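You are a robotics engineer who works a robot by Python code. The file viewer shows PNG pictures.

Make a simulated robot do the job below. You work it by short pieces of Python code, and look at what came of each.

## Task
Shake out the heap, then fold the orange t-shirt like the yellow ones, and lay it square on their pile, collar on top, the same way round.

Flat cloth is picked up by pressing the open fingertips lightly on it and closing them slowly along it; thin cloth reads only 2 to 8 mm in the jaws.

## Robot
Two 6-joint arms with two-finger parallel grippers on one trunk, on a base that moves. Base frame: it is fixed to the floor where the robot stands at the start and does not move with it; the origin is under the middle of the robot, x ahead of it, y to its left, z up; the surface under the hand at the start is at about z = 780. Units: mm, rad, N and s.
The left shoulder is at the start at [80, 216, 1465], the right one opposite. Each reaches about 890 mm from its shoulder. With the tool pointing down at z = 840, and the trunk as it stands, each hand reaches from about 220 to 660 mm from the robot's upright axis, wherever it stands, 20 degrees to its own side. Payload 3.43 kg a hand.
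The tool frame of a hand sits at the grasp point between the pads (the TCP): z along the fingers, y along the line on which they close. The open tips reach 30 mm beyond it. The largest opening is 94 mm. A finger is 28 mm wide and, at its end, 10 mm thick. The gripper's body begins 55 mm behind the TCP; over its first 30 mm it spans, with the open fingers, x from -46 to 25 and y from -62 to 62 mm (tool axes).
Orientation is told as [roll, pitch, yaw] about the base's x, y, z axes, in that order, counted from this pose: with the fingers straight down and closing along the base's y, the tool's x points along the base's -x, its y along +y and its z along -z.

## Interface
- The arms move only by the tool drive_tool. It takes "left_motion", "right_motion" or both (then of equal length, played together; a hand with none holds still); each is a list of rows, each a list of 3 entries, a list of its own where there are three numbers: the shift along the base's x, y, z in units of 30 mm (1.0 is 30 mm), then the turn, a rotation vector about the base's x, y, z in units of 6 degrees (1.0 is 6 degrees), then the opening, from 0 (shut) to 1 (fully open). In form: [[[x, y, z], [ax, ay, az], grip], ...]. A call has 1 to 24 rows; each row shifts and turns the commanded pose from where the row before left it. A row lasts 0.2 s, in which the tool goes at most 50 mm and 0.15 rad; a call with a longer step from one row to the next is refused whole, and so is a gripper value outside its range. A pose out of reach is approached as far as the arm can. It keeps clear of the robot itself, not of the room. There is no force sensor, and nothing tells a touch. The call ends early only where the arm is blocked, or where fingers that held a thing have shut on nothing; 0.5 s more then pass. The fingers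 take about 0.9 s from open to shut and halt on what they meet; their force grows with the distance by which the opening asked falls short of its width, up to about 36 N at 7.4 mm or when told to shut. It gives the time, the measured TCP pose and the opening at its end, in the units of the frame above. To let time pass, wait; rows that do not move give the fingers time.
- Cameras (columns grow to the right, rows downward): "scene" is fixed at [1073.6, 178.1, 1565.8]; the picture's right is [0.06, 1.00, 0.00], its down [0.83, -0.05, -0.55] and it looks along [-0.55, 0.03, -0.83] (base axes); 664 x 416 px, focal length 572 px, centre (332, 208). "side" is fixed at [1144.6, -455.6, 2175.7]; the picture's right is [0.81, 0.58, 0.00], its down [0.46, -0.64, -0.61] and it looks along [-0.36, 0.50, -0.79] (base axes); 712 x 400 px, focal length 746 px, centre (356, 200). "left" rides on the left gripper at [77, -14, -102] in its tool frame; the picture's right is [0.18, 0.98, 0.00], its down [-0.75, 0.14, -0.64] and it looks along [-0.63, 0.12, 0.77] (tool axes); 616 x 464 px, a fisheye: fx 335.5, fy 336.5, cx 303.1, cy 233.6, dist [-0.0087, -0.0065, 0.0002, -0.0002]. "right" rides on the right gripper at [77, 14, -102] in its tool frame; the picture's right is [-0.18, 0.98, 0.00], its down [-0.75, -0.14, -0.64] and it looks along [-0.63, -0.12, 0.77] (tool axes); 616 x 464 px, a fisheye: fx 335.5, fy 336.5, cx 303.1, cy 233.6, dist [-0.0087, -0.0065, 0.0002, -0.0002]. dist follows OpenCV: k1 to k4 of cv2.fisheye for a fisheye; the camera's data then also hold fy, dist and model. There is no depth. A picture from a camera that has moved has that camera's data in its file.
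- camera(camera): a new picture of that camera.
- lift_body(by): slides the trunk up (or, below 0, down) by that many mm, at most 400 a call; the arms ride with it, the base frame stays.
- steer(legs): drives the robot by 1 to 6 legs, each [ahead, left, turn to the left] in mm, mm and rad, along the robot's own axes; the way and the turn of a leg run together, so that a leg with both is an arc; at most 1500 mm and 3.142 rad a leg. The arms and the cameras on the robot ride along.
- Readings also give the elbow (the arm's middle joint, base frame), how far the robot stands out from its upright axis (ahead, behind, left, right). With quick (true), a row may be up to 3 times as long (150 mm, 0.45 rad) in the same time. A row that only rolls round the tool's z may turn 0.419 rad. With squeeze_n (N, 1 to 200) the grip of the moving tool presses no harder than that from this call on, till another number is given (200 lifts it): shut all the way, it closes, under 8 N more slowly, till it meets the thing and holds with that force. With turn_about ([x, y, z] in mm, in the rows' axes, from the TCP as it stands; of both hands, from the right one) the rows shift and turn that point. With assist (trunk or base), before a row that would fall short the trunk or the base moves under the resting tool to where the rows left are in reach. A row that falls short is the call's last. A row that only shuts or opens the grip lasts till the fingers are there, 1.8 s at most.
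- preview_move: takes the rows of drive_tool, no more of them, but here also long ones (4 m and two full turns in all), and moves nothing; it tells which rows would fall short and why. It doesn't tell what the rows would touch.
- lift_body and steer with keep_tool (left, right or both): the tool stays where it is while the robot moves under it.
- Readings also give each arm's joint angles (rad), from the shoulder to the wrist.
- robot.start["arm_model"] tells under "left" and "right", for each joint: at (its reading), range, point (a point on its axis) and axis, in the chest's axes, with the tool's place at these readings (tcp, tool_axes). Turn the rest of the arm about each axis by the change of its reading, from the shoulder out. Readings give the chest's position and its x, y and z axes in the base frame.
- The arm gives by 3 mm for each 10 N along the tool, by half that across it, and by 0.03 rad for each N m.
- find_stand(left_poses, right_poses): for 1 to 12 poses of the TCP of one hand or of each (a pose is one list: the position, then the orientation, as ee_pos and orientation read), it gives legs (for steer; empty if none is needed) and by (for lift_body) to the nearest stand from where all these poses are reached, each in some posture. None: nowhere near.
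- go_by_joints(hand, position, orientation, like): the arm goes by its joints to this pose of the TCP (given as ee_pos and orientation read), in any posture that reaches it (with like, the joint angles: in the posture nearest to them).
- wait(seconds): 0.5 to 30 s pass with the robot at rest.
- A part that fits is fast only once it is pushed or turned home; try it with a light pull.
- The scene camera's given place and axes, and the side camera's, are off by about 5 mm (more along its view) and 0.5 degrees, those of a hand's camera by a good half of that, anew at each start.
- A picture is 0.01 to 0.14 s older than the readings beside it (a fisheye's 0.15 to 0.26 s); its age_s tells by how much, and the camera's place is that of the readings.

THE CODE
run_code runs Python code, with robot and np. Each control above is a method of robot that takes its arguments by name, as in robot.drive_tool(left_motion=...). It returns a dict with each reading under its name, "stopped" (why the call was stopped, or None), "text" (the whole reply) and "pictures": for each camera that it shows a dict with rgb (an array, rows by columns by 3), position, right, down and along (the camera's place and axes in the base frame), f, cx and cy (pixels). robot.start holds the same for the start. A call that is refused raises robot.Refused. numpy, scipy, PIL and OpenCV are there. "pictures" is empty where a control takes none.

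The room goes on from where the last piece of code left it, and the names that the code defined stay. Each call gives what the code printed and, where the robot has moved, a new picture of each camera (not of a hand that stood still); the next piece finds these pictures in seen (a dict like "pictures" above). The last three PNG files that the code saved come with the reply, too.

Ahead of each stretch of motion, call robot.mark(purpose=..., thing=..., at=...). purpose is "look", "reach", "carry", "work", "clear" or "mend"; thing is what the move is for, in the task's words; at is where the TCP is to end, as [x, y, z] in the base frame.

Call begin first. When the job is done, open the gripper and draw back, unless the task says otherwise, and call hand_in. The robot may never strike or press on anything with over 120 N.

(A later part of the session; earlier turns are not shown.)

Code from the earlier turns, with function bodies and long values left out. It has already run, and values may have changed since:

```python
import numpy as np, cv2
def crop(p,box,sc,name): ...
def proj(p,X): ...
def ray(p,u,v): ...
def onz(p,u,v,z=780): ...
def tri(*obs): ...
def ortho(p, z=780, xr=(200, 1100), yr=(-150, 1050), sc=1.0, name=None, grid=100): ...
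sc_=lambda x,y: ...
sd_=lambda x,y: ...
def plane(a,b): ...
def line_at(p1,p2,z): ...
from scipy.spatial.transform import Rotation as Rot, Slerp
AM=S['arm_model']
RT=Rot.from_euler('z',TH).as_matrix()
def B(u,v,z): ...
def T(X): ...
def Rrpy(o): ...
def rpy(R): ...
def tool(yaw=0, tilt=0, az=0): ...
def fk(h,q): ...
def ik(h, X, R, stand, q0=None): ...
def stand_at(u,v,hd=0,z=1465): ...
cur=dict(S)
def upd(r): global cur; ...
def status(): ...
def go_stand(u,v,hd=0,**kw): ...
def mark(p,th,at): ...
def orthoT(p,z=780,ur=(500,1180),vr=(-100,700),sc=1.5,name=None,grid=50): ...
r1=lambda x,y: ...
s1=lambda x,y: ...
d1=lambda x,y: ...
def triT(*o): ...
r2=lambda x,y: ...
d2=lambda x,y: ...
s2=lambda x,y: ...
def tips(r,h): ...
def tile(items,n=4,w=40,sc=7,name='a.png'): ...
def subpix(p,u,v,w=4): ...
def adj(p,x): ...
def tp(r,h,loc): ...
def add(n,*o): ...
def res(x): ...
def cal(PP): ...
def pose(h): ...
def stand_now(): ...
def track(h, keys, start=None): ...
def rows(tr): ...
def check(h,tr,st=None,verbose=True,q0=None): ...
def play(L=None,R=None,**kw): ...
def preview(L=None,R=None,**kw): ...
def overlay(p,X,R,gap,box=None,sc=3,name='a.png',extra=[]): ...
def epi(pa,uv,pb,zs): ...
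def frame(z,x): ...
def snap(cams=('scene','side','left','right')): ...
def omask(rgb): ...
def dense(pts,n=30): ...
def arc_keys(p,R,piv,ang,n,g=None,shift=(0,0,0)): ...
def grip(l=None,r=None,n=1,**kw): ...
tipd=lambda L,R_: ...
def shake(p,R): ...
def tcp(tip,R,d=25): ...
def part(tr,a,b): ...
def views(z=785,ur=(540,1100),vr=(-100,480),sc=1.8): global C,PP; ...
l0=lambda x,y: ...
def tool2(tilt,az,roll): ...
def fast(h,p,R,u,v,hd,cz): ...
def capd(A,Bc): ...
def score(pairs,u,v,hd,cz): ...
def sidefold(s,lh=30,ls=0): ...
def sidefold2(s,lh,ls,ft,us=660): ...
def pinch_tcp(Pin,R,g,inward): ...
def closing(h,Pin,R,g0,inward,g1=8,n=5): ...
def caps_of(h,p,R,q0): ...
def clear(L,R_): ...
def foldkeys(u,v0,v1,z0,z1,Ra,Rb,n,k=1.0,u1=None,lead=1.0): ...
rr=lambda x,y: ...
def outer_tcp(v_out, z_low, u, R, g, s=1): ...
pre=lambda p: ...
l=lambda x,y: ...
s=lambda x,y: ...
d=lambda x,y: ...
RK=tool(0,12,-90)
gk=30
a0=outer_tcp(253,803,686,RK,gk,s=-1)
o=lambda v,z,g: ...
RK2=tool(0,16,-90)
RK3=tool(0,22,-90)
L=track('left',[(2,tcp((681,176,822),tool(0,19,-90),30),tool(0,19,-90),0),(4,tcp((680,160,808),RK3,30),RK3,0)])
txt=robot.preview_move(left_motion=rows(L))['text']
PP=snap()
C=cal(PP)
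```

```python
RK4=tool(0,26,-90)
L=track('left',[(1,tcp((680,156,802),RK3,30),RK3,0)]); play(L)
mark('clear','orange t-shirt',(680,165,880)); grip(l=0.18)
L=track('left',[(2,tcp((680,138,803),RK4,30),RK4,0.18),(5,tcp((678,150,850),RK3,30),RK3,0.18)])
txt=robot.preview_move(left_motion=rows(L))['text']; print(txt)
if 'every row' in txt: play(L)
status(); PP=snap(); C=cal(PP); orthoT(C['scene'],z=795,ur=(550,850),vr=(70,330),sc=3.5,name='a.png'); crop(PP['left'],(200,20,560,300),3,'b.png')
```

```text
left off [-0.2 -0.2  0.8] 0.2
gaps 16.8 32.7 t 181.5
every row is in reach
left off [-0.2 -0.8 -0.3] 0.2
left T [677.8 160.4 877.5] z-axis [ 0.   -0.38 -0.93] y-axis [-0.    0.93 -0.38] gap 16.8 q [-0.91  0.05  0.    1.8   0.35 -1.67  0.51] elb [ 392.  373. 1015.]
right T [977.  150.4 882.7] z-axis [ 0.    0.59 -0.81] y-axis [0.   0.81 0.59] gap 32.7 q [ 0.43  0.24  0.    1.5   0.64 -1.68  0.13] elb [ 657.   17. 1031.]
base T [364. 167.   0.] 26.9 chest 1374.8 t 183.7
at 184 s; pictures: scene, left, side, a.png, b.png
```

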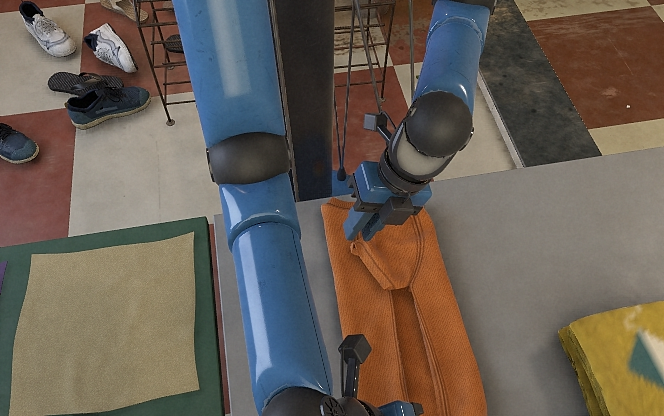

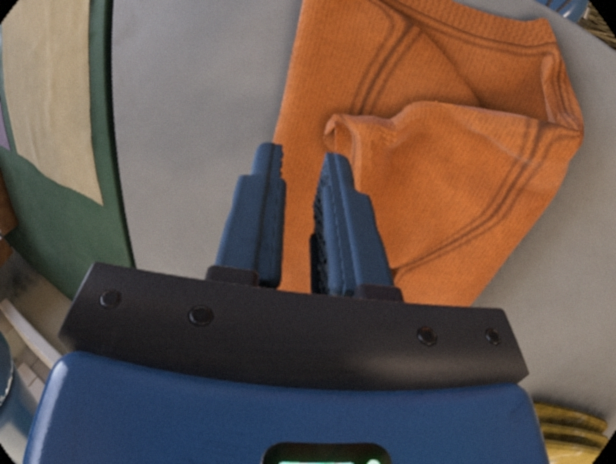

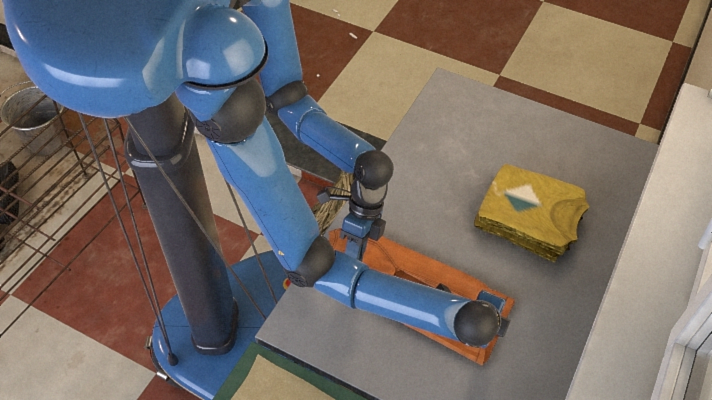

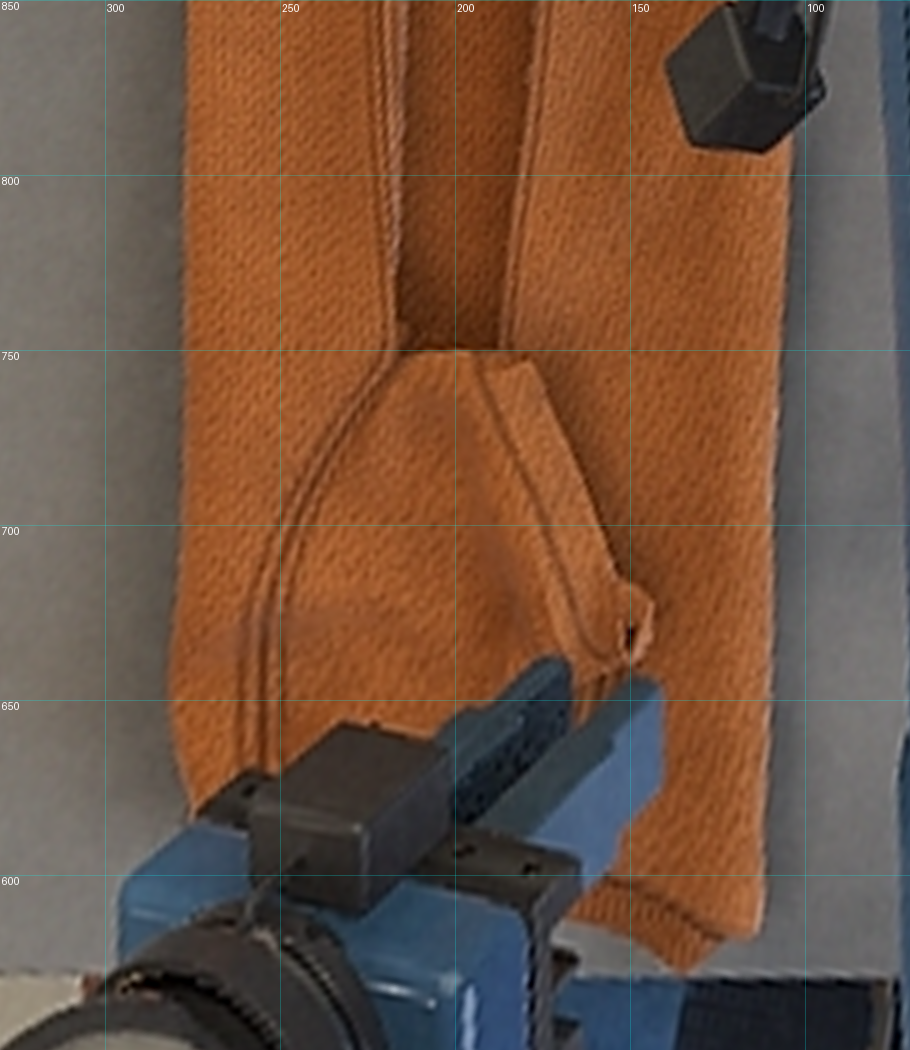

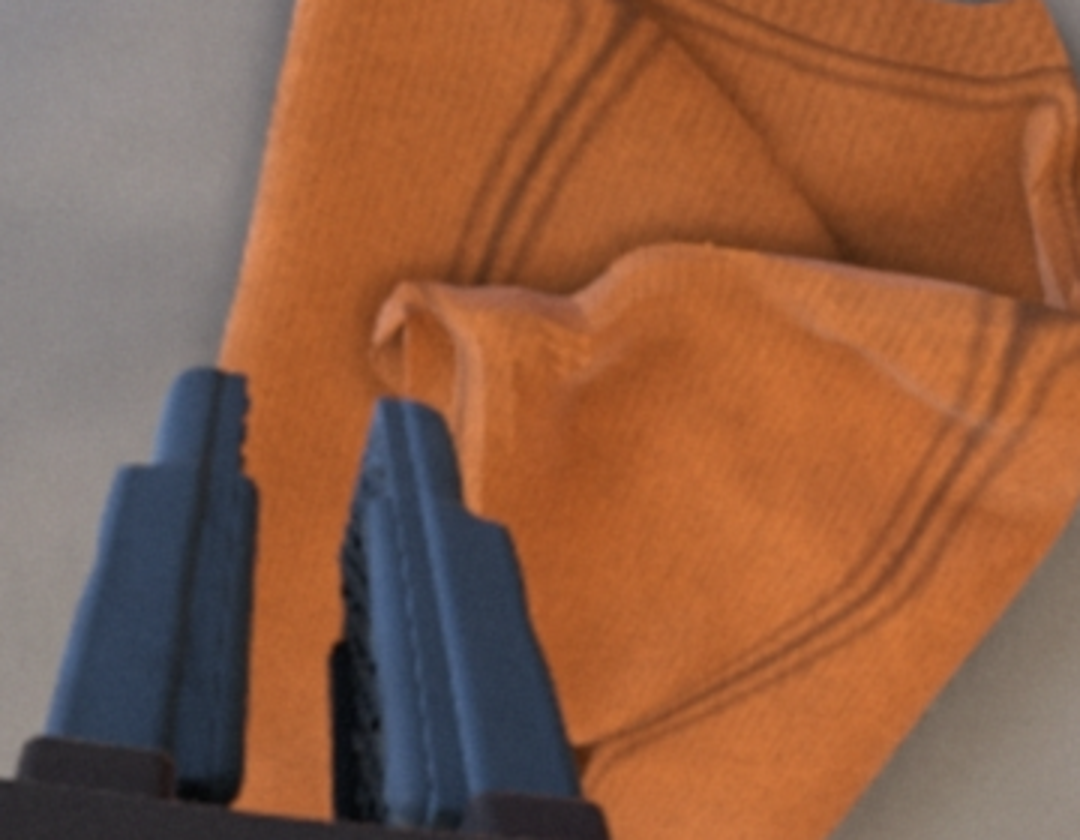

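```python
mark('reach','orange t-shirt (hem)',(985,255,815))
go_stand(380,178,0,keep_tool='both'); status(); views()
```

```text
left T [678.1 161.1 878. ] z-axis [-0.   -0.37 -0.93] y-axis [ 0.    0.93 -0.37] gap 16.8 q [-0.63 -0.24  0.    2.1   0.3  -1.62  0.68] elb [ 424.  424. 1014.]
right T [976.8 152.4 882.6] z-axis [-0.    0.59 -0.81] y-axis [0.   0.81 0.59] gap 32.7 q [-0.13  0.48  0.    1.14  0.62 -1.54  0.14] elb [ 661.  -10. 1070.]
base T [382. 181.   0.] -0.1 chest 1374.8 t 188.1
at 188 s; pictures: scene, side, a.png, b.png
```

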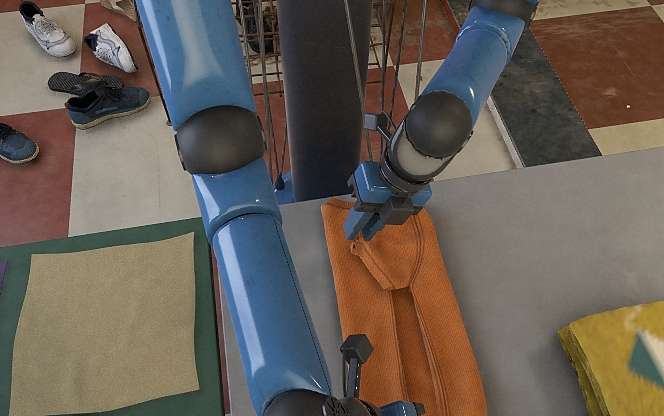

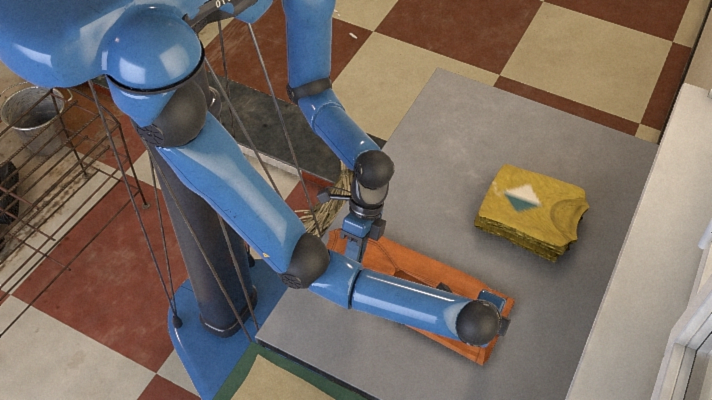

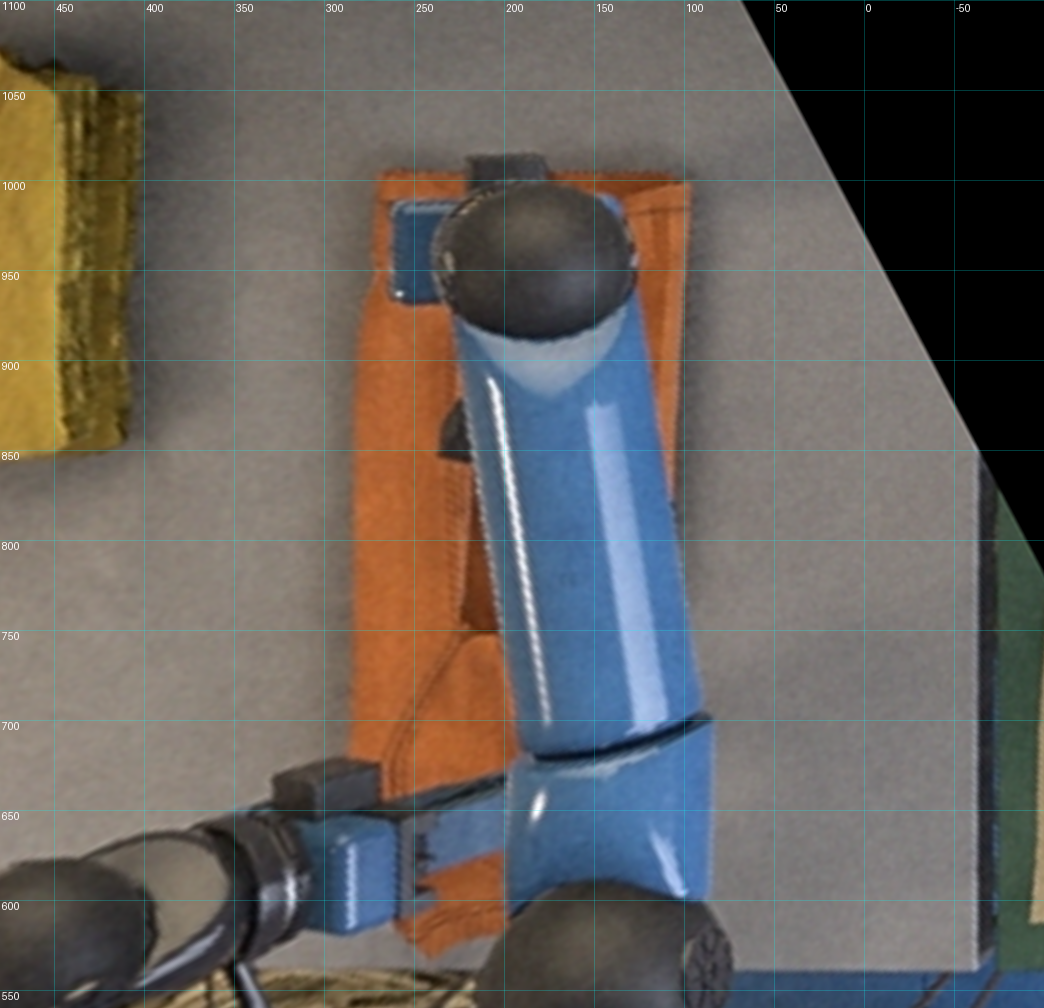

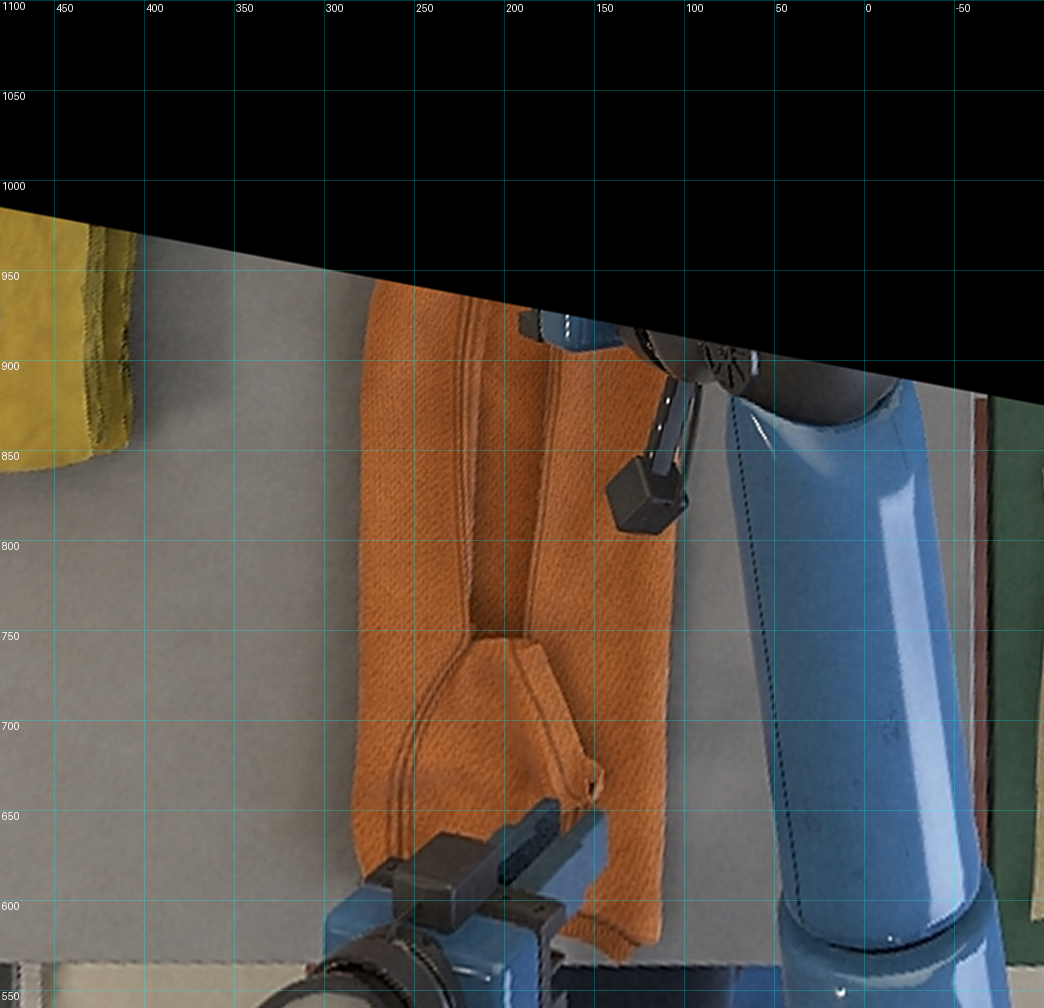

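```python
RLh=tool(-90,10,180); RRh=tool(90,10,180)
PL_=np.array([975,249,789.]); PR_=np.array([970,118,789.])
aL=pinch_tcp(PL_,RLh,46,(-1,0,0)); aR=pinch_tcp(PR_,RRh,46,(-1,0,0)); print(aL,aR)
for dz in (60,75,90):
    st=list(stand_now()); st[3]-=dz; print('drop',dz)
    for h,p,R in (('left',aL,RLh),('right',aR,RRh),('left',(900,255,1010),tool(-90,10,0)),('left',(790,258,1035),tool(-90,25,0)),('left',(690,260,1000),tool(-90,35,0)),('left',tcp((612,260,808),tool(-90,45,-5),30),tool(-90,45,-5)),('right',tcp((612,129,808),tool(90,45,5),30),tool(90,45,5))):
        q,e,pts=ik(h,B(*p),R,st,[-0.3,0.3,0,1.5,0,-1.5,-1.3]); print('  ',h,np.round(p),q.round(2),round(e,1),'elb',(pts@RT)[3].round())
```

```text
[1002.86002365  249.          814.5503245 ] [997.86002365 118.         814.5503245 ]
drop 60
   left [1003.  249.  815.] [-0.25  0.77  0.    0.71  0.04 -1.65 -1.32] 0.0 elb [ 735.  326. 1082.]
   right [998. 118. 815.] [-0.27  0.76  0.    0.73  0.05 -1.66 -1.31] 0.0 elb [ 731.   36. 1079.]
   left [ 900  255 1010] [-0.34  0.31  0.    2.04 -0.07 -2.01 -1.28] 43.9 elb [603. 346. 982.]
   left [ 790  258 1035] [-0.52  0.02  0.    2.52 -0.26 -2.01 -1.23] 30.4 elb [501. 373. 953.]
   left [ 690  260 1000] [-0.95 -0.21  0.    2.57 -0.6  -1.98 -0.94] 33.5 elb [441. 427. 953.]
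   left [591. 262. 829.] [-1.71 -0.67  0.    2.25 -0.78 -1.62  0.12] 0.0 elb [ 492.  589. 1008.]
   right [591. 127. 829.] [-1.68 -0.58  0.    2.21 -0.79 -1.63  0.06] 0.0 elb [ 482. -203.  991.]
drop 75
   left [1003.  249.  815.] [-0.25  0.76  0.    0.78  0.04 -1.71 -1.32] 0.0 elb [ 732.  327. 1063.]
   right [998. 118. 815.] [-0.27  0.75  0.    0.8   0.05 -1.72 -1.3 ] 0.0 elb [ 728.   35. 1060.]
   left [ 900  255 1010] [-0.34  0.32  0.    2.07 -0.08 -2.01 -1.28] 51.5 elb [605. 345. 968.]
   left [ 790  258 1035] [-0.53  0.03  0.    2.54 -0.26 -2.01 -1.24] 38.1 elb [504. 372. 939.]
   left [ 690  260 1000] [-0.97 -0.18  0.    2.57 -0.64 -2.01 -0.96] 41.0 elb [448. 418. 937.]
   left [591. 262. 829.] [-1.71 -0.67  0.    2.3  -0.79 -1.65  0.09] 0.0 elb [492. 590. 994.]
   right [591. 127. 829.] [-1.68 -0.58  0.    2.26 -0.79 -1.66  0.03] 0.0 elb [ 482. -203.  977.]
drop 90
   left [1003.  249.  815.] [-0.25  0.75  0.    0.84  0.04 -1.76 -1.32] 0.0 elb [ 730.  327. 1045.]
   right [998. 118. 815.] [-0.27  0.74  0.    0.86  0.05 -1.77 -1.3 ] 0.0 elb [ 726.   35. 1043.]
   left [ 900  255 1010] [-0.34  0.33  0.    2.09 -0.08 -2.01 -1.29] 59.1 elb [607. 344. 954.]
   left [ 790  258 1035] [-0.53  0.04  0.    2.57 -0.27 -2.01 -1.25] 45.9 elb [507. 369. 924.]
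   left [ 690  260 1000] [-0.98 -0.16  0.    2.57 -0.68 -2.01 -0.98] 49.5 elb [453. 412. 921.]
   left [591. 262. 829.] [-1.71 -0.68  0.    2.35 -0.79 -1.68  0.06] 0.0 elb [492. 591. 979.]
   right [591. 127. 829.] [-1.68 -0.58  0.    2.31 -0.79 -1.7  -0.01] 0.0 elb [ 482. -203.  962.]
at 188 s; pictures: none, as the robot has not moved
```

```python
status()
views(z=790,ur=(540,1120),vr=(0,640),sc=1.6)
```

```text
left T [678.1 161.1 878. ] z-axis [-0.   -0.37 -0.93] y-axis [ 0.    0.93 -0.37] gap 16.8 q [-0.63 -0.24  0.    2.1   0.3  -1.62  0.68] elb [ 424.  424. 1014.]
right T [976.8 152.4 882.6] z-axis [-0.    0.59 -0.81] y-axis [0.   0.81 0.59] gap 32.7 q [-0.13  0.48  0.    1.14  0.62 -1.54  0.14] elb [ 661.  -10. 1070.]
base T [382. 181.   0.] -0.1 chest 1374.8 t 188.1
at 188 s; pictures: a.png, b.png
```

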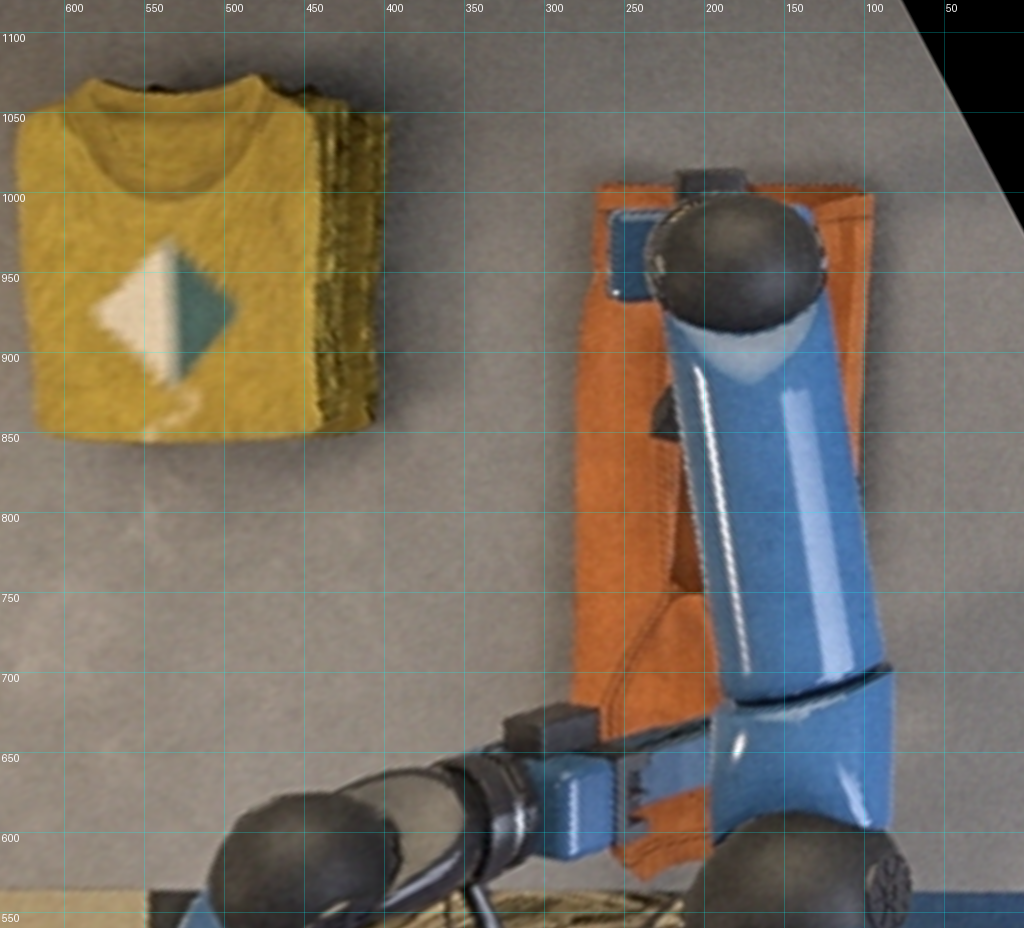

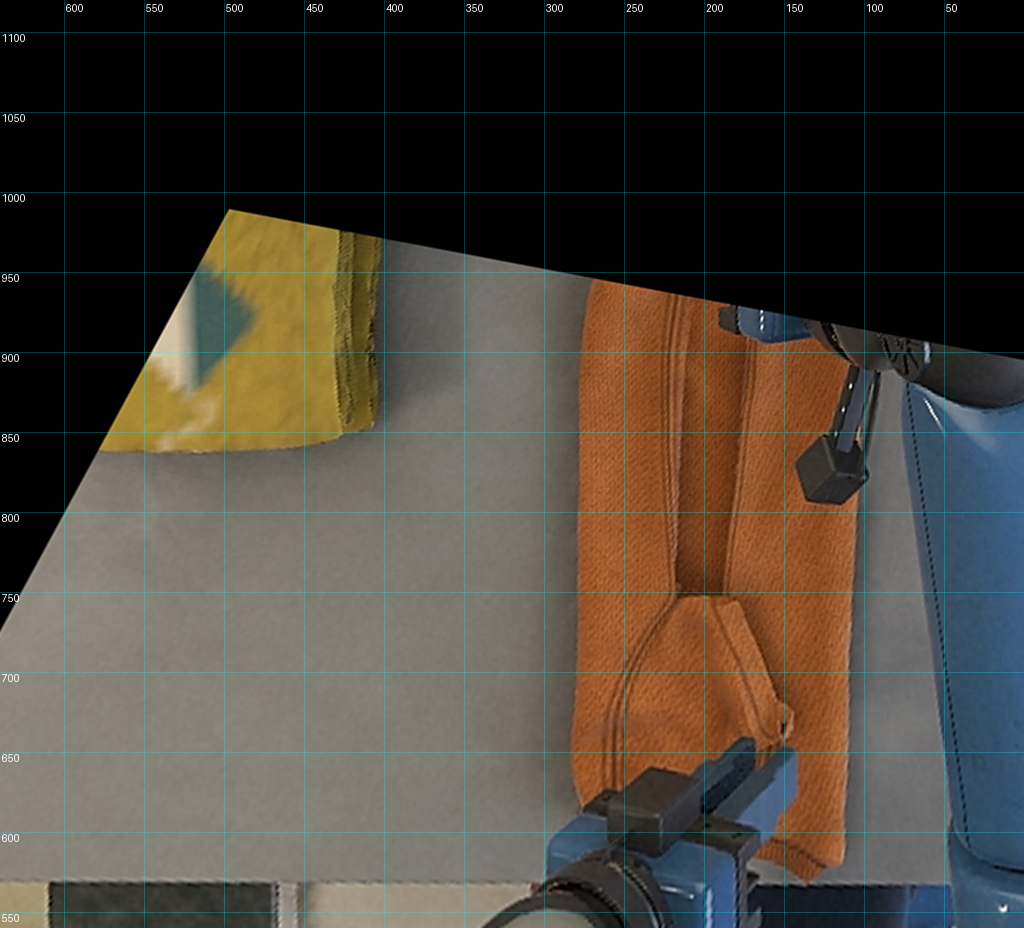

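```python
print(AM['left']['range'])
def tl(h,t):  # t>0: fingers lean away from robot
    return tool(-90 if h=='left' else 90,abs(t),0 if t>=0 else 180)
q0={'left':np.array([0.1,0.4,0,1.2,0,-1.4,1.5]),'right':np.array([-0.1,0.4,0,1.2,0,-1.4,-1.5])}
for h,v in (('left',249),('right',118)):
    for cz in (1315,1335,1355,1375):
        o=[]
        for t in (-10,-7,-4):
            R=tl(h,t); X=pinch_tcp([975 if h=='left' else 970,v,789],R,46,(-1,0,0))
            best=None
            for s in (1,-1):
                q=q0[h].copy(); q[6]*=s
                q,e,_=ik(h,B(*X),R,stand_at(382,181,0,cz),q)
                if best is None or e<best[0]: best=(e,q)
            o.append((t,round(best[0],1),best[1].round(2).tolist()))
        print(h,cz,o)
```

```text
[[-1.8675, 1.8675], [-1.15192, 2.16421], [0.0, 0.0], [0.03491, 2.56563], [-2.86234, 2.86234], [-2.00713, 2.00713], [-3.00197, 3.00197]]
left 1315 [(-10, np.float64(0.0), [-0.25, 0.79, 0.0, 0.68, 0.04, -1.64, -1.32]), (-7, np.float64(0.0), [-0.26, 0.72, 0.0, 0.81, 0.03, -1.65, -1.31]), (-4, np.float64(0.0), [-0.26, 0.67, 0.0, 0.92, 0.02, -1.65, -1.31])]
left 1335 [(-10, np.float64(0.0), [-0.25, 0.83, 0.0, 0.54, 0.04, -1.53, -1.33]), (-7, np.float64(0.0), [-0.26, 0.74, 0.0, 0.71, 0.03, -1.57, -1.32]), (-4, np.float64(0.0), [-0.26, 0.68, 0.0, 0.83, 0.02, -1.58, -1.31])]
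left 1355 [(-10, np.float64(0.7), [-0.25, 0.95, 0.0, 0.22, 0.04, -1.34, -1.33]), (-7, np.float64(0.0), [-0.26, 0.78, 0.0, 0.57, 0.03, -1.47, -1.32]), (-4, np.float64(0.0), [-0.26, 0.7, 0.0, 0.73, 0.02, -1.5, -1.31])]
left 1375 [(-10, np.float64(8.0), [-0.25, 0.92, 0.0, 0.22, 0.04, -1.28, -1.34]), (-7, np.float64(0.0), [-0.26, 0.89, 0.0, 0.29, 0.03, -1.29, -1.33]), (-4, np.float64(0.0), [-0.26, 0.74, 0.0, 0.59, 0.02, -1.4, -1.31])]
right 1315 [(-10, np.float64(0.0), [-0.26, 0.77, 0.0, 0.72, 0.04, -1.65, -1.31]), (-7, np.float64(0.0), [-0.27, 0.71, 0.0, 0.84, 0.03, -1.67, -1.3]), (-4, np.float64(0.0), [-0.27, 0.66, 0.0, 0.94, 0.02, -1.66, -1.3])]
right 1335 [(-10, np.float64(0.0), [-0.26, 0.8, 0.0, 0.59, 0.04, -1.56, -1.31]), (-7, np.float64(0.0), [-0.27, 0.73, 0.0, 0.74, 0.03, -1.59, -1.31]), (-4, np.float64(0.0), [-0.27, 0.67, 0.0, 0.86, 0.02, -1.59, -1.3])]
right 1355 [(-10, np.float64(0.0), [-0.26, 0.88, 0.0, 0.37, 0.05, -1.42, -1.32]), (-7, np.float64(0.0), [-0.27, 0.76, 0.0, 0.62, 0.03, -1.49, -1.31]), (-4, np.float64(0.0), [-0.27, 0.69, 0.0, 0.76, 0.02, -1.51, -1.3])]
right 1375 [(-10, np.float64(5.9), [-0.26, 0.92, 0.0, 0.22, 0.05, -1.29, -1.33]), (-7, np.float64(0.0), [-0.27, 0.83, 0.0, 0.41, 0.03, -1.36, -1.31]), (-4, np.float64(0.0), [-0.27, 0.72, 0.0, 0.63, 0.02, -1.42, -1.3])]
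at 188 s; pictures: none, as the robot has not moved
```

```python
arc=[(975,789,-10),(955,815,-8),(915,860,0),(860,912,8),(790,942,18),(720,922,30),(660,870,40),(622,830,46),(608,812,48)]
for cz in (1340,1400):
  for bu in (382,290,240):
    print('chest',cz,'base',bu)
    for h,v in (('left',255),('right',124)):
        q=np.array([-0.25,0.8,0,0.55,0.04,-1.55,-1.32]); o=[]
        for u,z,t in arc:
            R=tl(h,t); X=tcp((u,v,z),R,30)
            q,e,pts=ik(h,B(*X),R,stand_at(bu,181,0,cz),q)
            o.append('%d:%.0f/%.2f/%.2f/%.2f'%(u,e,q[0],q[3],q[5]))
        print('  ',h,' '.join(o))
```

```text
chest 1340 base 382
   left 975:0/-0.25/0.80/-1.66 955:0/-0.26/1.10/-1.80 915:0/-0.30/1.57/-1.94 860:8/-0.37/1.98/-2.01 790:4/-0.51/2.33/-2.01 720:0/-0.79/2.48/-1.74 660:0/-1.25/2.37/-1.54 622:0/-1.63/2.21/-1.63 608:0/-1.77/2.12/-1.69
   right 975:0/-0.28/0.76/-1.64 955:0/-0.29/1.07/-1.79 915:0/-0.34/1.55/-1.93 860:7/-0.41/1.96/-2.01 790:4/-0.56/2.30/-2.01 720:0/-0.84/2.45/-1.77 660:0/-1.28/2.35/-1.58 622:0/-1.63/2.18/-1.65 608:0/-1.75/2.10/-1.69
chest 1340 base 290
   left 975:37/-0.22/0.22/-1.27 955:10/-0.23/0.22/-1.35 915:48/-0.25/0.03/-1.37 860:117/-0.30/0.03/-1.53 790:194/-0.40/0.03/-1.65 720:253/-0.67/0.03/-1.64 660:251/-1.14/0.03/-1.60 622:221/-1.37/0.03/-1.61 608:205/-1.46/0.03/-1.61
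   right 975:39/-0.24/0.22/-1.26 955:13/-0.25/0.22/-1.34 915:45/-0.28/0.03/-1.36 860:114/-0.34/0.03/-1.52 790:189/-0.44/0.03/-1.65 720:246/-0.71/0.03/-1.63 660:244/-1.15/0.03/-1.60 622:215/-1.38/0.03/-1.60 608:200/-1.46/0.03/-1.60
chest 1340 base 240
   left 975:69/-0.20/0.22/-1.18 955:42/-0.21/0.22/-1.26 915:16/-0.23/0.03/-1.27 860:86/-0.27/0.03/-1.44 790:163/-0.35/0.03/-1.57 720:227/-0.55/0.03/-1.55 660:240/-0.96/0.03/-1.50 622:216/-1.17/0.03/-1.50 608:202/-1.23/0.03/-1.50
   right 975:71/-0.23/0.22/-1.17 955:45/-0.23/0.22/-1.25 915:13/-0.26/0.03/-1.26 860:82/-0.30/0.03/-1.43 790:159/-0.39/0.03/-1.56 720:221/-0.60/0.03/-1.55 660:233/-0.98/0.03/-1.50 622:210/-1.19/0.03/-1.50 608:197/-1.25/0.03/-1.50
chest 1400 base 382
   left 975:2/-0.25/0.22/-1.26 955:23/-0.26/0.03/-1.24 915:85/-0.30/0.03/-1.36 860:156/-0.38/0.03/-1.52 790:228/-0.55/0.03/-1.63 720:262/-1.07/0.03/-1.62 660:223/-1.58/0.03/-1.62 622:181/-1.85/0.03/-1.62 608:164/-1.87/0.03/-1.59
   right 975:5/-0.28/0.22/-1.25 955:21/-0.29/0.03/-1.23 915:82/-0.34/0.03/-1.35 860:152/-0.42/0.03/-1.51 790:222/-0.60/0.03/-1.62 720:254/-1.09/0.03/-1.62 660:217/-1.57/0.03/-1.62 622:177/-1.82/0.03/-1.61 608:159/-1.87/0.03/-1.59
chest 1400 base 290
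   left 975:58/-0.22/0.22/-1.12 955:30/-0.23/0.22/-1.20 915:30/-0.25/0.03/-1.21 860:101/-0.30/0.03/-1.38 790:178/-0.41/0.03/-1.50 720:231/-0.72/0.03/-1.47 660:217/-1.17/0.03/-1.44 622:182/-1.38/0.03/-1.46 608:166/-1.46/0.03/-1.45
   right 975:61/-0.24/0.22/-1.12 955:33/-0.25/0.22/-1.19 915:27/-0.28/0.03/-1.20 860:98/-0.34/0.03/-1.37 790:173/-0.45/0.03/-1.49 720:224/-0.76/0.03/-1.47 660:211/-1.18/0.03/-1.44 622:177/-1.39/0.03/-1.45 608:162/-1.46/0.03/-1.44
chest 1400 base 240
   left 975:90/-0.20/0.22/-1.05 955:62/-0.21/0.22/-1.12 915:0/-0.23/0.17/-1.20 860:70/-0.27/0.03/-1.28 790:148/-0.36/0.03/-1.41 720:207/-0.58/0.03/-1.38 660:207/-0.99/0.03/-1.33 622:178/-1.16/0.03/-1.35 608:163/-1.21/0.03/-1.35
   right 975:93/-0.23/0.22/-1.04 955:65/-0.23/0.22/-1.11 915:3/-0.26/0.22/-1.22 860:67/-0.30/0.03/-1.28 790:144/-0.40/0.03/-1.40 720:201/-0.63/0.03/-1.38 660:201/-1.01/0.03/-1.33 622:173/-1.18/0.03/-1.34 608:159/-1.24/0.03/-1.34
at 188 s; pictures: none, as the robot has not moved
```

```python
arc=[(860,912,12),(790,942,22),(720,922,30),(660,870,38),(622,830,43),(608,812,45)]
for cz in (1340,1380):
  for bu in (290,260,230,200):
    print('chest',cz,'base',bu)
    for h,v in (('left',255),('right',124)):
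        q=np.array([-0.25,0.3,0,1.5,0.04,-1.55,-1.32]); o=[]
        for u,z,t in arc:
            R=tl(h,t); X=tcp((u,v,z),R,30); q[3]=max(q[3],1.0)
            q,e,pts=ik(h,B(*X),R,stand_at(bu,181,0,cz),q)
            o.append('%d:%.0f/%.2f/%.2f/%.2f'%(u,e,q[0],q[3],q[5]))
        print('  ',h,' '.join(o))
```

```text
chest 1340 base 290
   left 860:0/-0.31/1.71/-1.89 790:0/-0.40/2.10/-1.90 720:0/-0.55/2.30/-1.71 660:0/-0.77/2.29/-1.39 622:0/-0.99/2.19/-1.27 608:0/-1.10/2.13/-1.25
   right 860:0/-0.35/1.68/-1.88 790:0/-0.45/2.08/-1.90 720:0/-0.60/2.28/-1.72 660:0/-0.83/2.27/-1.43 622:0/-1.04/2.17/-1.31 608:0/-1.14/2.11/-1.30
chest 1340 base 260
   left 860:0/-0.29/1.59/-1.84 790:0/-0.37/2.01/-1.87 720:0/-0.49/2.23/-1.70 660:0/-0.68/2.25/-1.37 622:0/-0.86/2.16/-1.21 608:0/-0.95/2.11/-1.17
   right 860:0/-0.32/1.56/-1.83 790:0/-0.41/1.99/-1.87 720:0/-0.54/2.21/-1.71 660:0/-0.73/2.22/-1.40 622:0/-0.91/2.14/-1.25 608:0/-1.00/2.09/-1.21
chest 1340 base 230
   left 860:0/-0.27/1.46/-1.79 790:0/-0.35/1.91/-1.83 720:0/-0.45/2.15/-1.68 660:0/-0.60/2.19/-1.36 622:0/-0.75/2.13/-1.17 608:0/-0.82/2.08/-1.11
   right 860:0/-0.31/1.43/-1.78 790:0/-0.38/1.89/-1.83 720:0/-0.50/2.13/-1.69 660:0/-0.66/2.17/-1.39 622:0/-0.81/2.10/-1.21 608:0/-0.88/2.05/-1.15
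chest 1340 base 200
   left 860:0/-0.26/1.31/-1.72 790:0/-0.32/1.81/-1.80 720:0/-0.41/2.07/-1.66 660:0/-0.54/2.13/-1.35 622:0/-0.66/2.08/-1.15 608:0/-0.72/2.04/-1.07
   right 860:0/-0.29/1.29/-1.72 790:0/-0.36/1.78/-1.79 720:0/-0.46/2.05/-1.67 660:0/-0.59/2.11/-1.37 622:0/-0.72/2.06/-1.18 608:0/-0.77/2.02/-1.11
chest 1380 base 290
   left 860:0/-0.31/1.63/-1.77 790:0/-0.40/2.03/-1.77 720:0/-0.55/2.21/-1.57 660:0/-0.77/2.18/-1.27 622:0/-0.99/2.06/-1.17 608:0/-1.10/2.00/-1.16
   right 860:0/-0.35/1.61/-1.77 790:0/-0.45/2.01/-1.77 720:0/-0.60/2.19/-1.59 660:0/-0.83/2.15/-1.31 622:0/-1.04/2.04/-1.22 608:0/-1.14/1.97/-1.21
chest 1380 base 260
   left 860:0/-0.29/1.51/-1.73 790:0/-0.37/1.94/-1.75 720:0/-0.49/2.14/-1.57 660:0/-0.68/2.13/-1.25 622:0/-0.86/2.03/-1.11 608:0/-0.95/1.97/-1.08
   right 860:0/-0.32/1.49/-1.72 790:0/-0.41/1.92/-1.75 720:0/-0.54/2.12/-1.58 660:0/-0.73/2.11/-1.28 622:0/-0.92/2.01/-1.15 608:0/-1.00/1.95/-1.12
chest 1380 base 230
   left 860:0/-0.27/1.38/-1.68 790:0/-0.35/1.84/-1.72 720:0/-0.45/2.07/-1.56 660:0/-0.60/2.08/-1.24 622:0/-0.75/2.00/-1.06 608:0/-0.82/1.94/-1.01
   right 860:0/-0.31/1.35/-1.67 790:0/-0.38/1.82/-1.72 720:0/-0.50/2.04/-1.56 660:0/-0.66/2.06/-1.27 622:0/-0.81/1.98/-1.10 608:0/-0.88/1.92/-1.06
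chest 1380 base 200
   left 860:0/-0.26/1.23/-1.61 790:0/-0.32/1.74/-1.68 720:0/-0.41/1.99/-1.54 660:0/-0.54/2.02/-1.23 622:0/-0.66/1.95/-1.04 608:0/-0.72/1.90/-0.97
   right 860:0/-0.29/1.20/-1.61 790:0/-0.36/1.71/-1.68 720:0/-0.46/1.96/-1.54 660:0/-0.59/2.00/-1.25 622:0/-0.72/1.93/-1.07 608:0/-0.77/1.88/-1.01
at 188 s; pictures: none, as the robot has not moved
```

```python
RLh=tl('left',-10); RRh=tl('right',-10)
PL_=np.array([978,249,789.]); PR_=np.array([973,118,789.]); G0=46
aL=pinch_tcp(PL_,RLh,G0,(-1,0,0)); aR=pinch_tcp(PR_,RRh,G0,(-1,0,0)); print(aL,aR)
pL,R_l=pose('left'); pR,R_r=pose('right')
from scipy.spatial.transform import Slerp
def mid(Ra,Rb,f): return Slerp([0,1],Rot.from_matrix([Ra,Rb]))(f).as_matrix()
L=track('left',[(7,(830,235,895),mid(R_l,RLh,0.5),0.35),(14,aL+[0,0,62],RLh,G0/94)])
R_=track('right',[(14,aR+[0,0,62],RRh,G0/94)])
check('left',L);check('right',R_);print(clear(L,R_)); preview(L,R_)
```

```text
[1005.86002365  249.          814.5503245 ] [1000.86002365  118.          814.5503245 ]
left rows 14 max step 27.0 0.113 ik err 0.0 at 10 max dq 0.25 q end [-0.25  0.79  0.    0.68  0.04 -1.64 -1.32] min elbow z 1011.0
right rows 14 max step 3.0 0.116 ik err 0.0 at 8 max dq 0.11 q end [-0.26  0.78  0.    0.71  0.05 -1.65 -1.31] min elbow z 1070.0
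[90, 102, 115, 127, 134, 116, 98, 81, 65, 52, 42, 38, 38, 31, 27]
every row is in reach
at 188 s; pictures: scene, side
```

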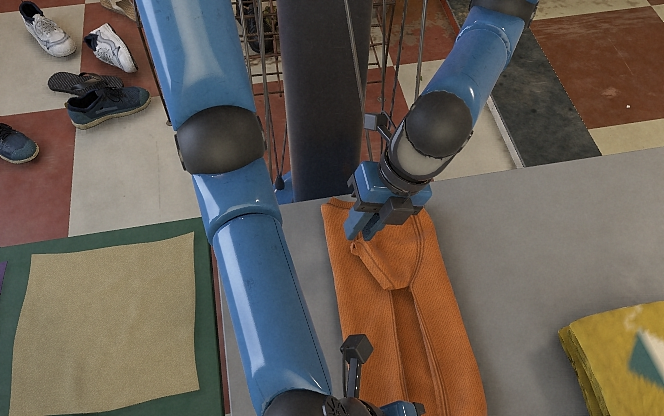

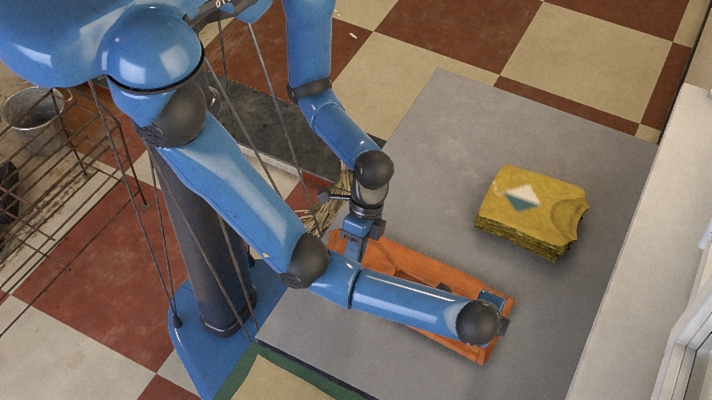

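```python
mark('reach','hem of the orange t-shirt',aL)
play(L,R_)
if not cur['stopped']:
    upd(robot.lift_body(by=-35))
status()
PP=snap(); C=cal(PP)
orthoT(C['left'],z=786,ur=(900,1060),vr=(160,320),sc=4,name='a.png'); orthoT(C['right'],z=786,ur=(900,1060),vr=(50,210),sc=4,name='b.png')
```

```text
left off [-0.1 -0.2  0.1] 0.3
right off [-0.9 -0.7  1.2] 0.2
left T [1005.6  248.8  842.3] z-axis [-0.17 -0.   -0.98] y-axis [ 0.98  0.   -0.17] gap 45.8 q [-0.25  0.79  0.    0.69  0.04 -1.65 -1.32] elb [ 738.  326. 1111.]
right T [999.4 117.3 843.2] z-axis [-0.17 -0.   -0.98] y-axis [-0.98  0.    0.17] gap 45.6 q [-0.26  0.77  0.    0.73  0.04 -1.67 -1.31] elb [ 732.   36. 1105.]
base T [382. 181.   0.] 0.0 chest 1340.0 t 193.4
at 193 s; pictures: scene, right, left, side, a.png, b.png
```

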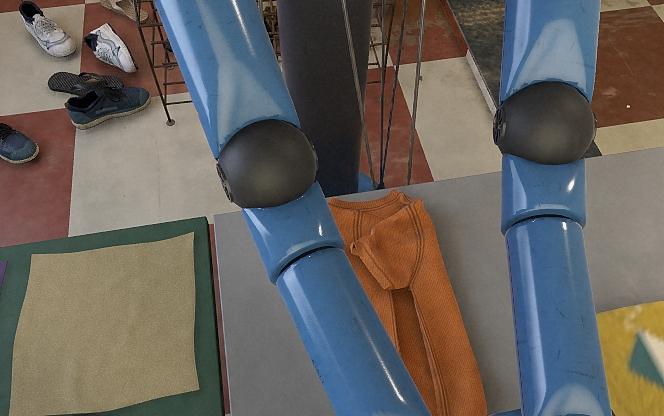

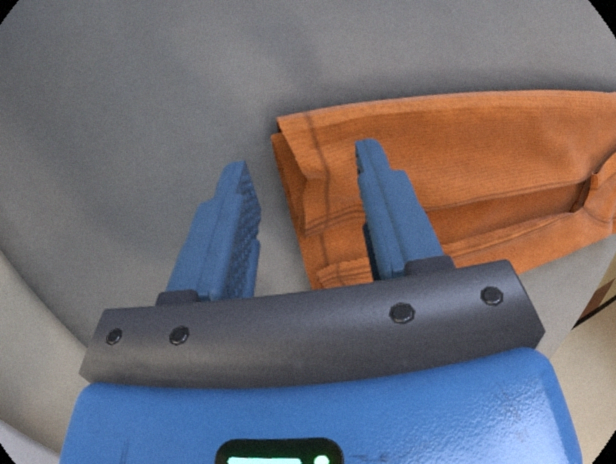

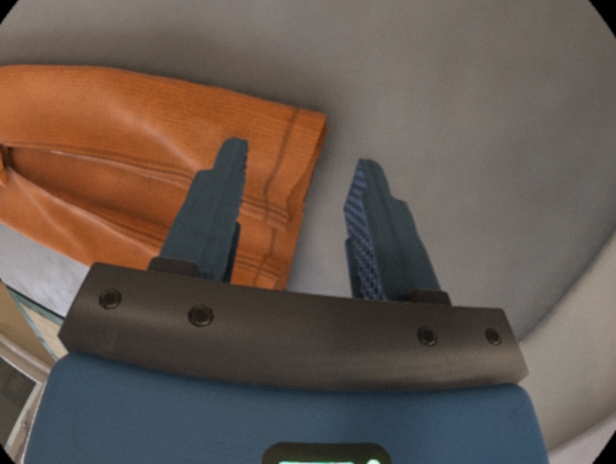

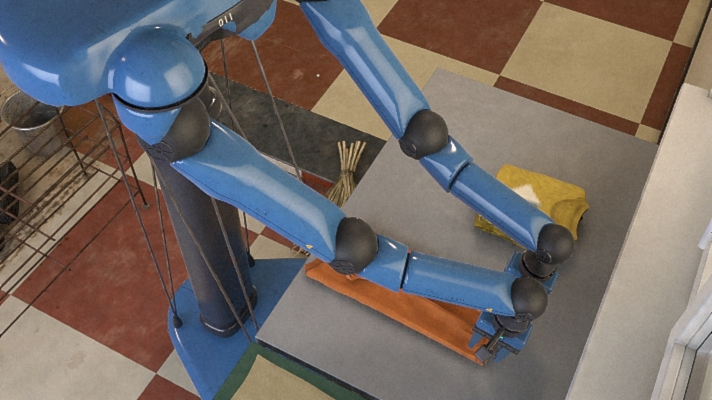

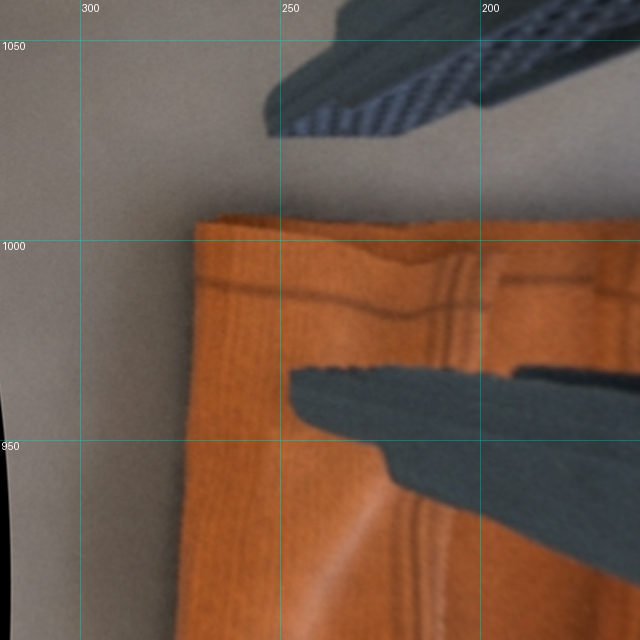

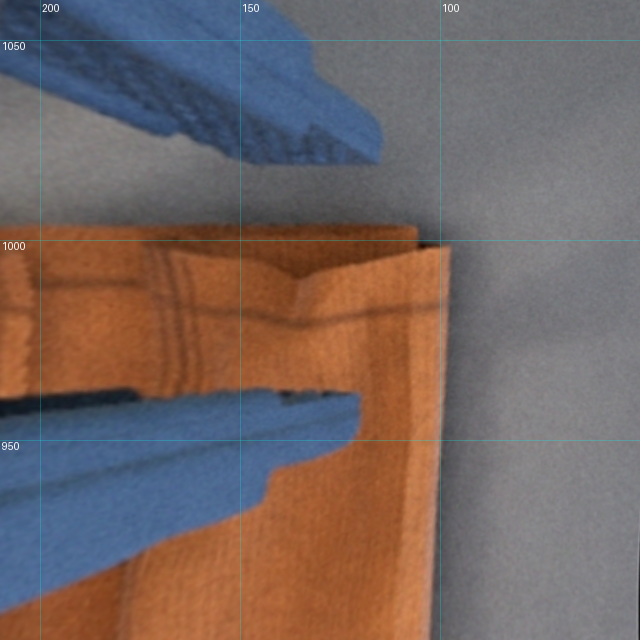

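```python
def zpin(g): return max(784.0,780.2+g*np.sin(np.radians(10)))
def hemtrack(h,u,v,R):
    gs=[38,32,26,20,14,9]
    ks=[(4,pinch_tcp((u,v,zpin(38)),R,38,(-1,0,0)),R,38/94)]
    for i,g in enumerate(gs[1:]): ks.append((5+i,pinch_tcp((u,v,zpin(g)),R,g,(-1,0,0)),R,g/94 if g>9 else 0.0))
    ks.append((10,None,None,0.0))
    return track(h,ks)
L=hemtrack('left',977,250,RLh); R_=hemtrack('right',974,119,RRh)
check('left',L);check('right',R_)
mark('reach','hem of the orange t-shirt',L[0][-1])
play(L,R_); hemL,hemR=L[0][-1].copy(),R_[0][-1].copy()
status()
```

```text
left rows 10 max step 11.6 0.001 ik err 0.0 at 7 max dq 0.07 q end [-0.25  0.73  0.    0.71  0.04 -1.61 -1.32] min elbow z 1094.0
right rows 10 max step 12.0 0.001 ik err 0.0 at 6 max dq 0.07 q end [-0.27  0.72  0.    0.71  0.05 -1.61 -1.3 ] min elbow z 1093.0
left off [-0.4 -0.6  0.4] 0.4
right off [-0.2  0.1  0.3] 0.4
left T [986.3 249.4 813.2] z-axis [-0.18  0.   -0.98] y-axis [ 0.98 -0.   -0.18] gap 5.0 q [-0.26  0.73  0.    0.71  0.04 -1.61 -1.32] elb [ 723.  327. 1094.]
right T [983.5 119.1 813.1] z-axis [-0.18  0.01 -0.98] y-axis [-0.98 -0.    0.18] gap 4.8 q [-0.27  0.72  0.    0.72  0.05 -1.61 -1.31] elb [ 721.   35. 1093.]
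base T [382. 181.   0.] 0.0 chest 1340.0 t 196.0
at 196 s; pictures: scene, right, left, side
```

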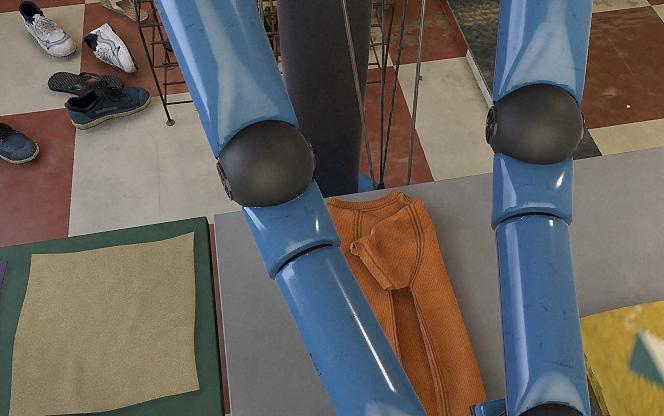

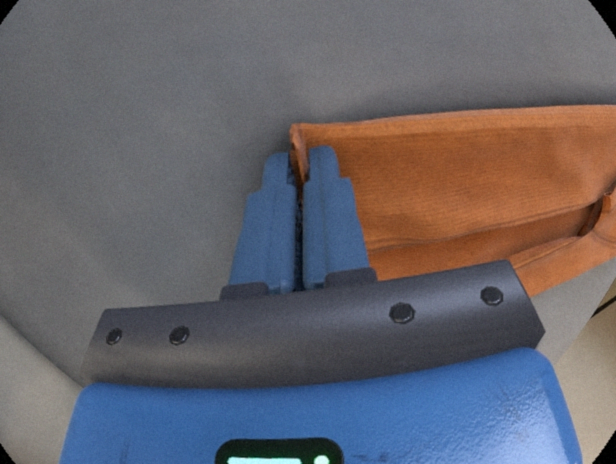

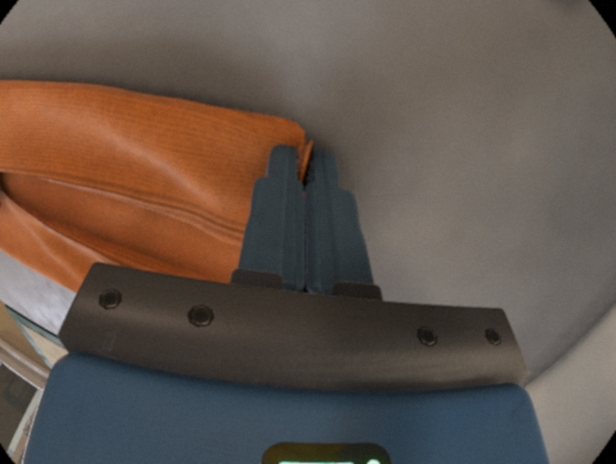

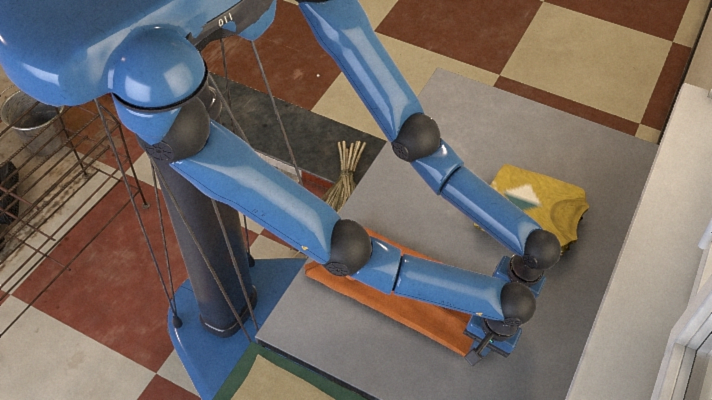

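```python
def fk_(h,u,v,z,t): R=tl(h,t); return tcp((u,v,z),R,30),R
def up(h,v,du,st):
    ks=[]
    for i,(u,dv,z,t) in zip((2,5,9),((962,0,806,-8),(918,2,856,3),(862,5,906,17))):
        X,R=fk_(h,u+du,v+dv,z,t); ks.append((i,X,R,0.0))
    return track(h,ks,start=st)
L=up('left',250,1.5,(hemL,RLh)); R_=up('right',119,-1.5,(hemR,RRh))
check('left',L);check('right',R_);print(clear(L,R_)); preview(L,R_)
mark('work','orange t-shirt (fold the hem up to the collar)',fk_('left',606,262,812,45)[0])
play(L,R_); status()
```

```text
left rows 9 max step 25.3 0.064 ik err 0.0 at 3 max dq 0.21 q end [-0.4   0.11  0.    2.05 -0.12 -1.89 -1.23] min elbow z 984.0
right rows 9 max step 25.3 0.064 ik err 0.0 at 3 max dq 0.21 q end [-0.45  0.12  0.    2.04 -0.14 -1.89 -1.18] min elbow z 985.0
[27, 27, 27, 27, 27, 27, 27, 27, 27, 27]
every row is in reach
left off [-0.   0.1 -0.5] 0.4
right off [-0.1  0.4 -0.8] 0.4
left T [854.7 255.1 934.2] z-axis [ 0.29  0.   -0.96] y-axis [ 0.96 -0.    0.29] gap 4.4 q [-0.4   0.11  0.    2.05 -0.12 -1.89 -1.23] elb [534. 365. 984.]
right T [851.7 124.4 933.9] z-axis [ 0.29  0.   -0.96] y-axis [-0.96  0.   -0.29] gap 4.7 q [-0.45  0.12  0.    2.04 -0.13 -1.89 -1.18] elb [536.  -1. 985.]
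base T [382. 181.   0.] 0.0 chest 1340.0 t 198.9
at 199 s; pictures: scene, right, left, side
```

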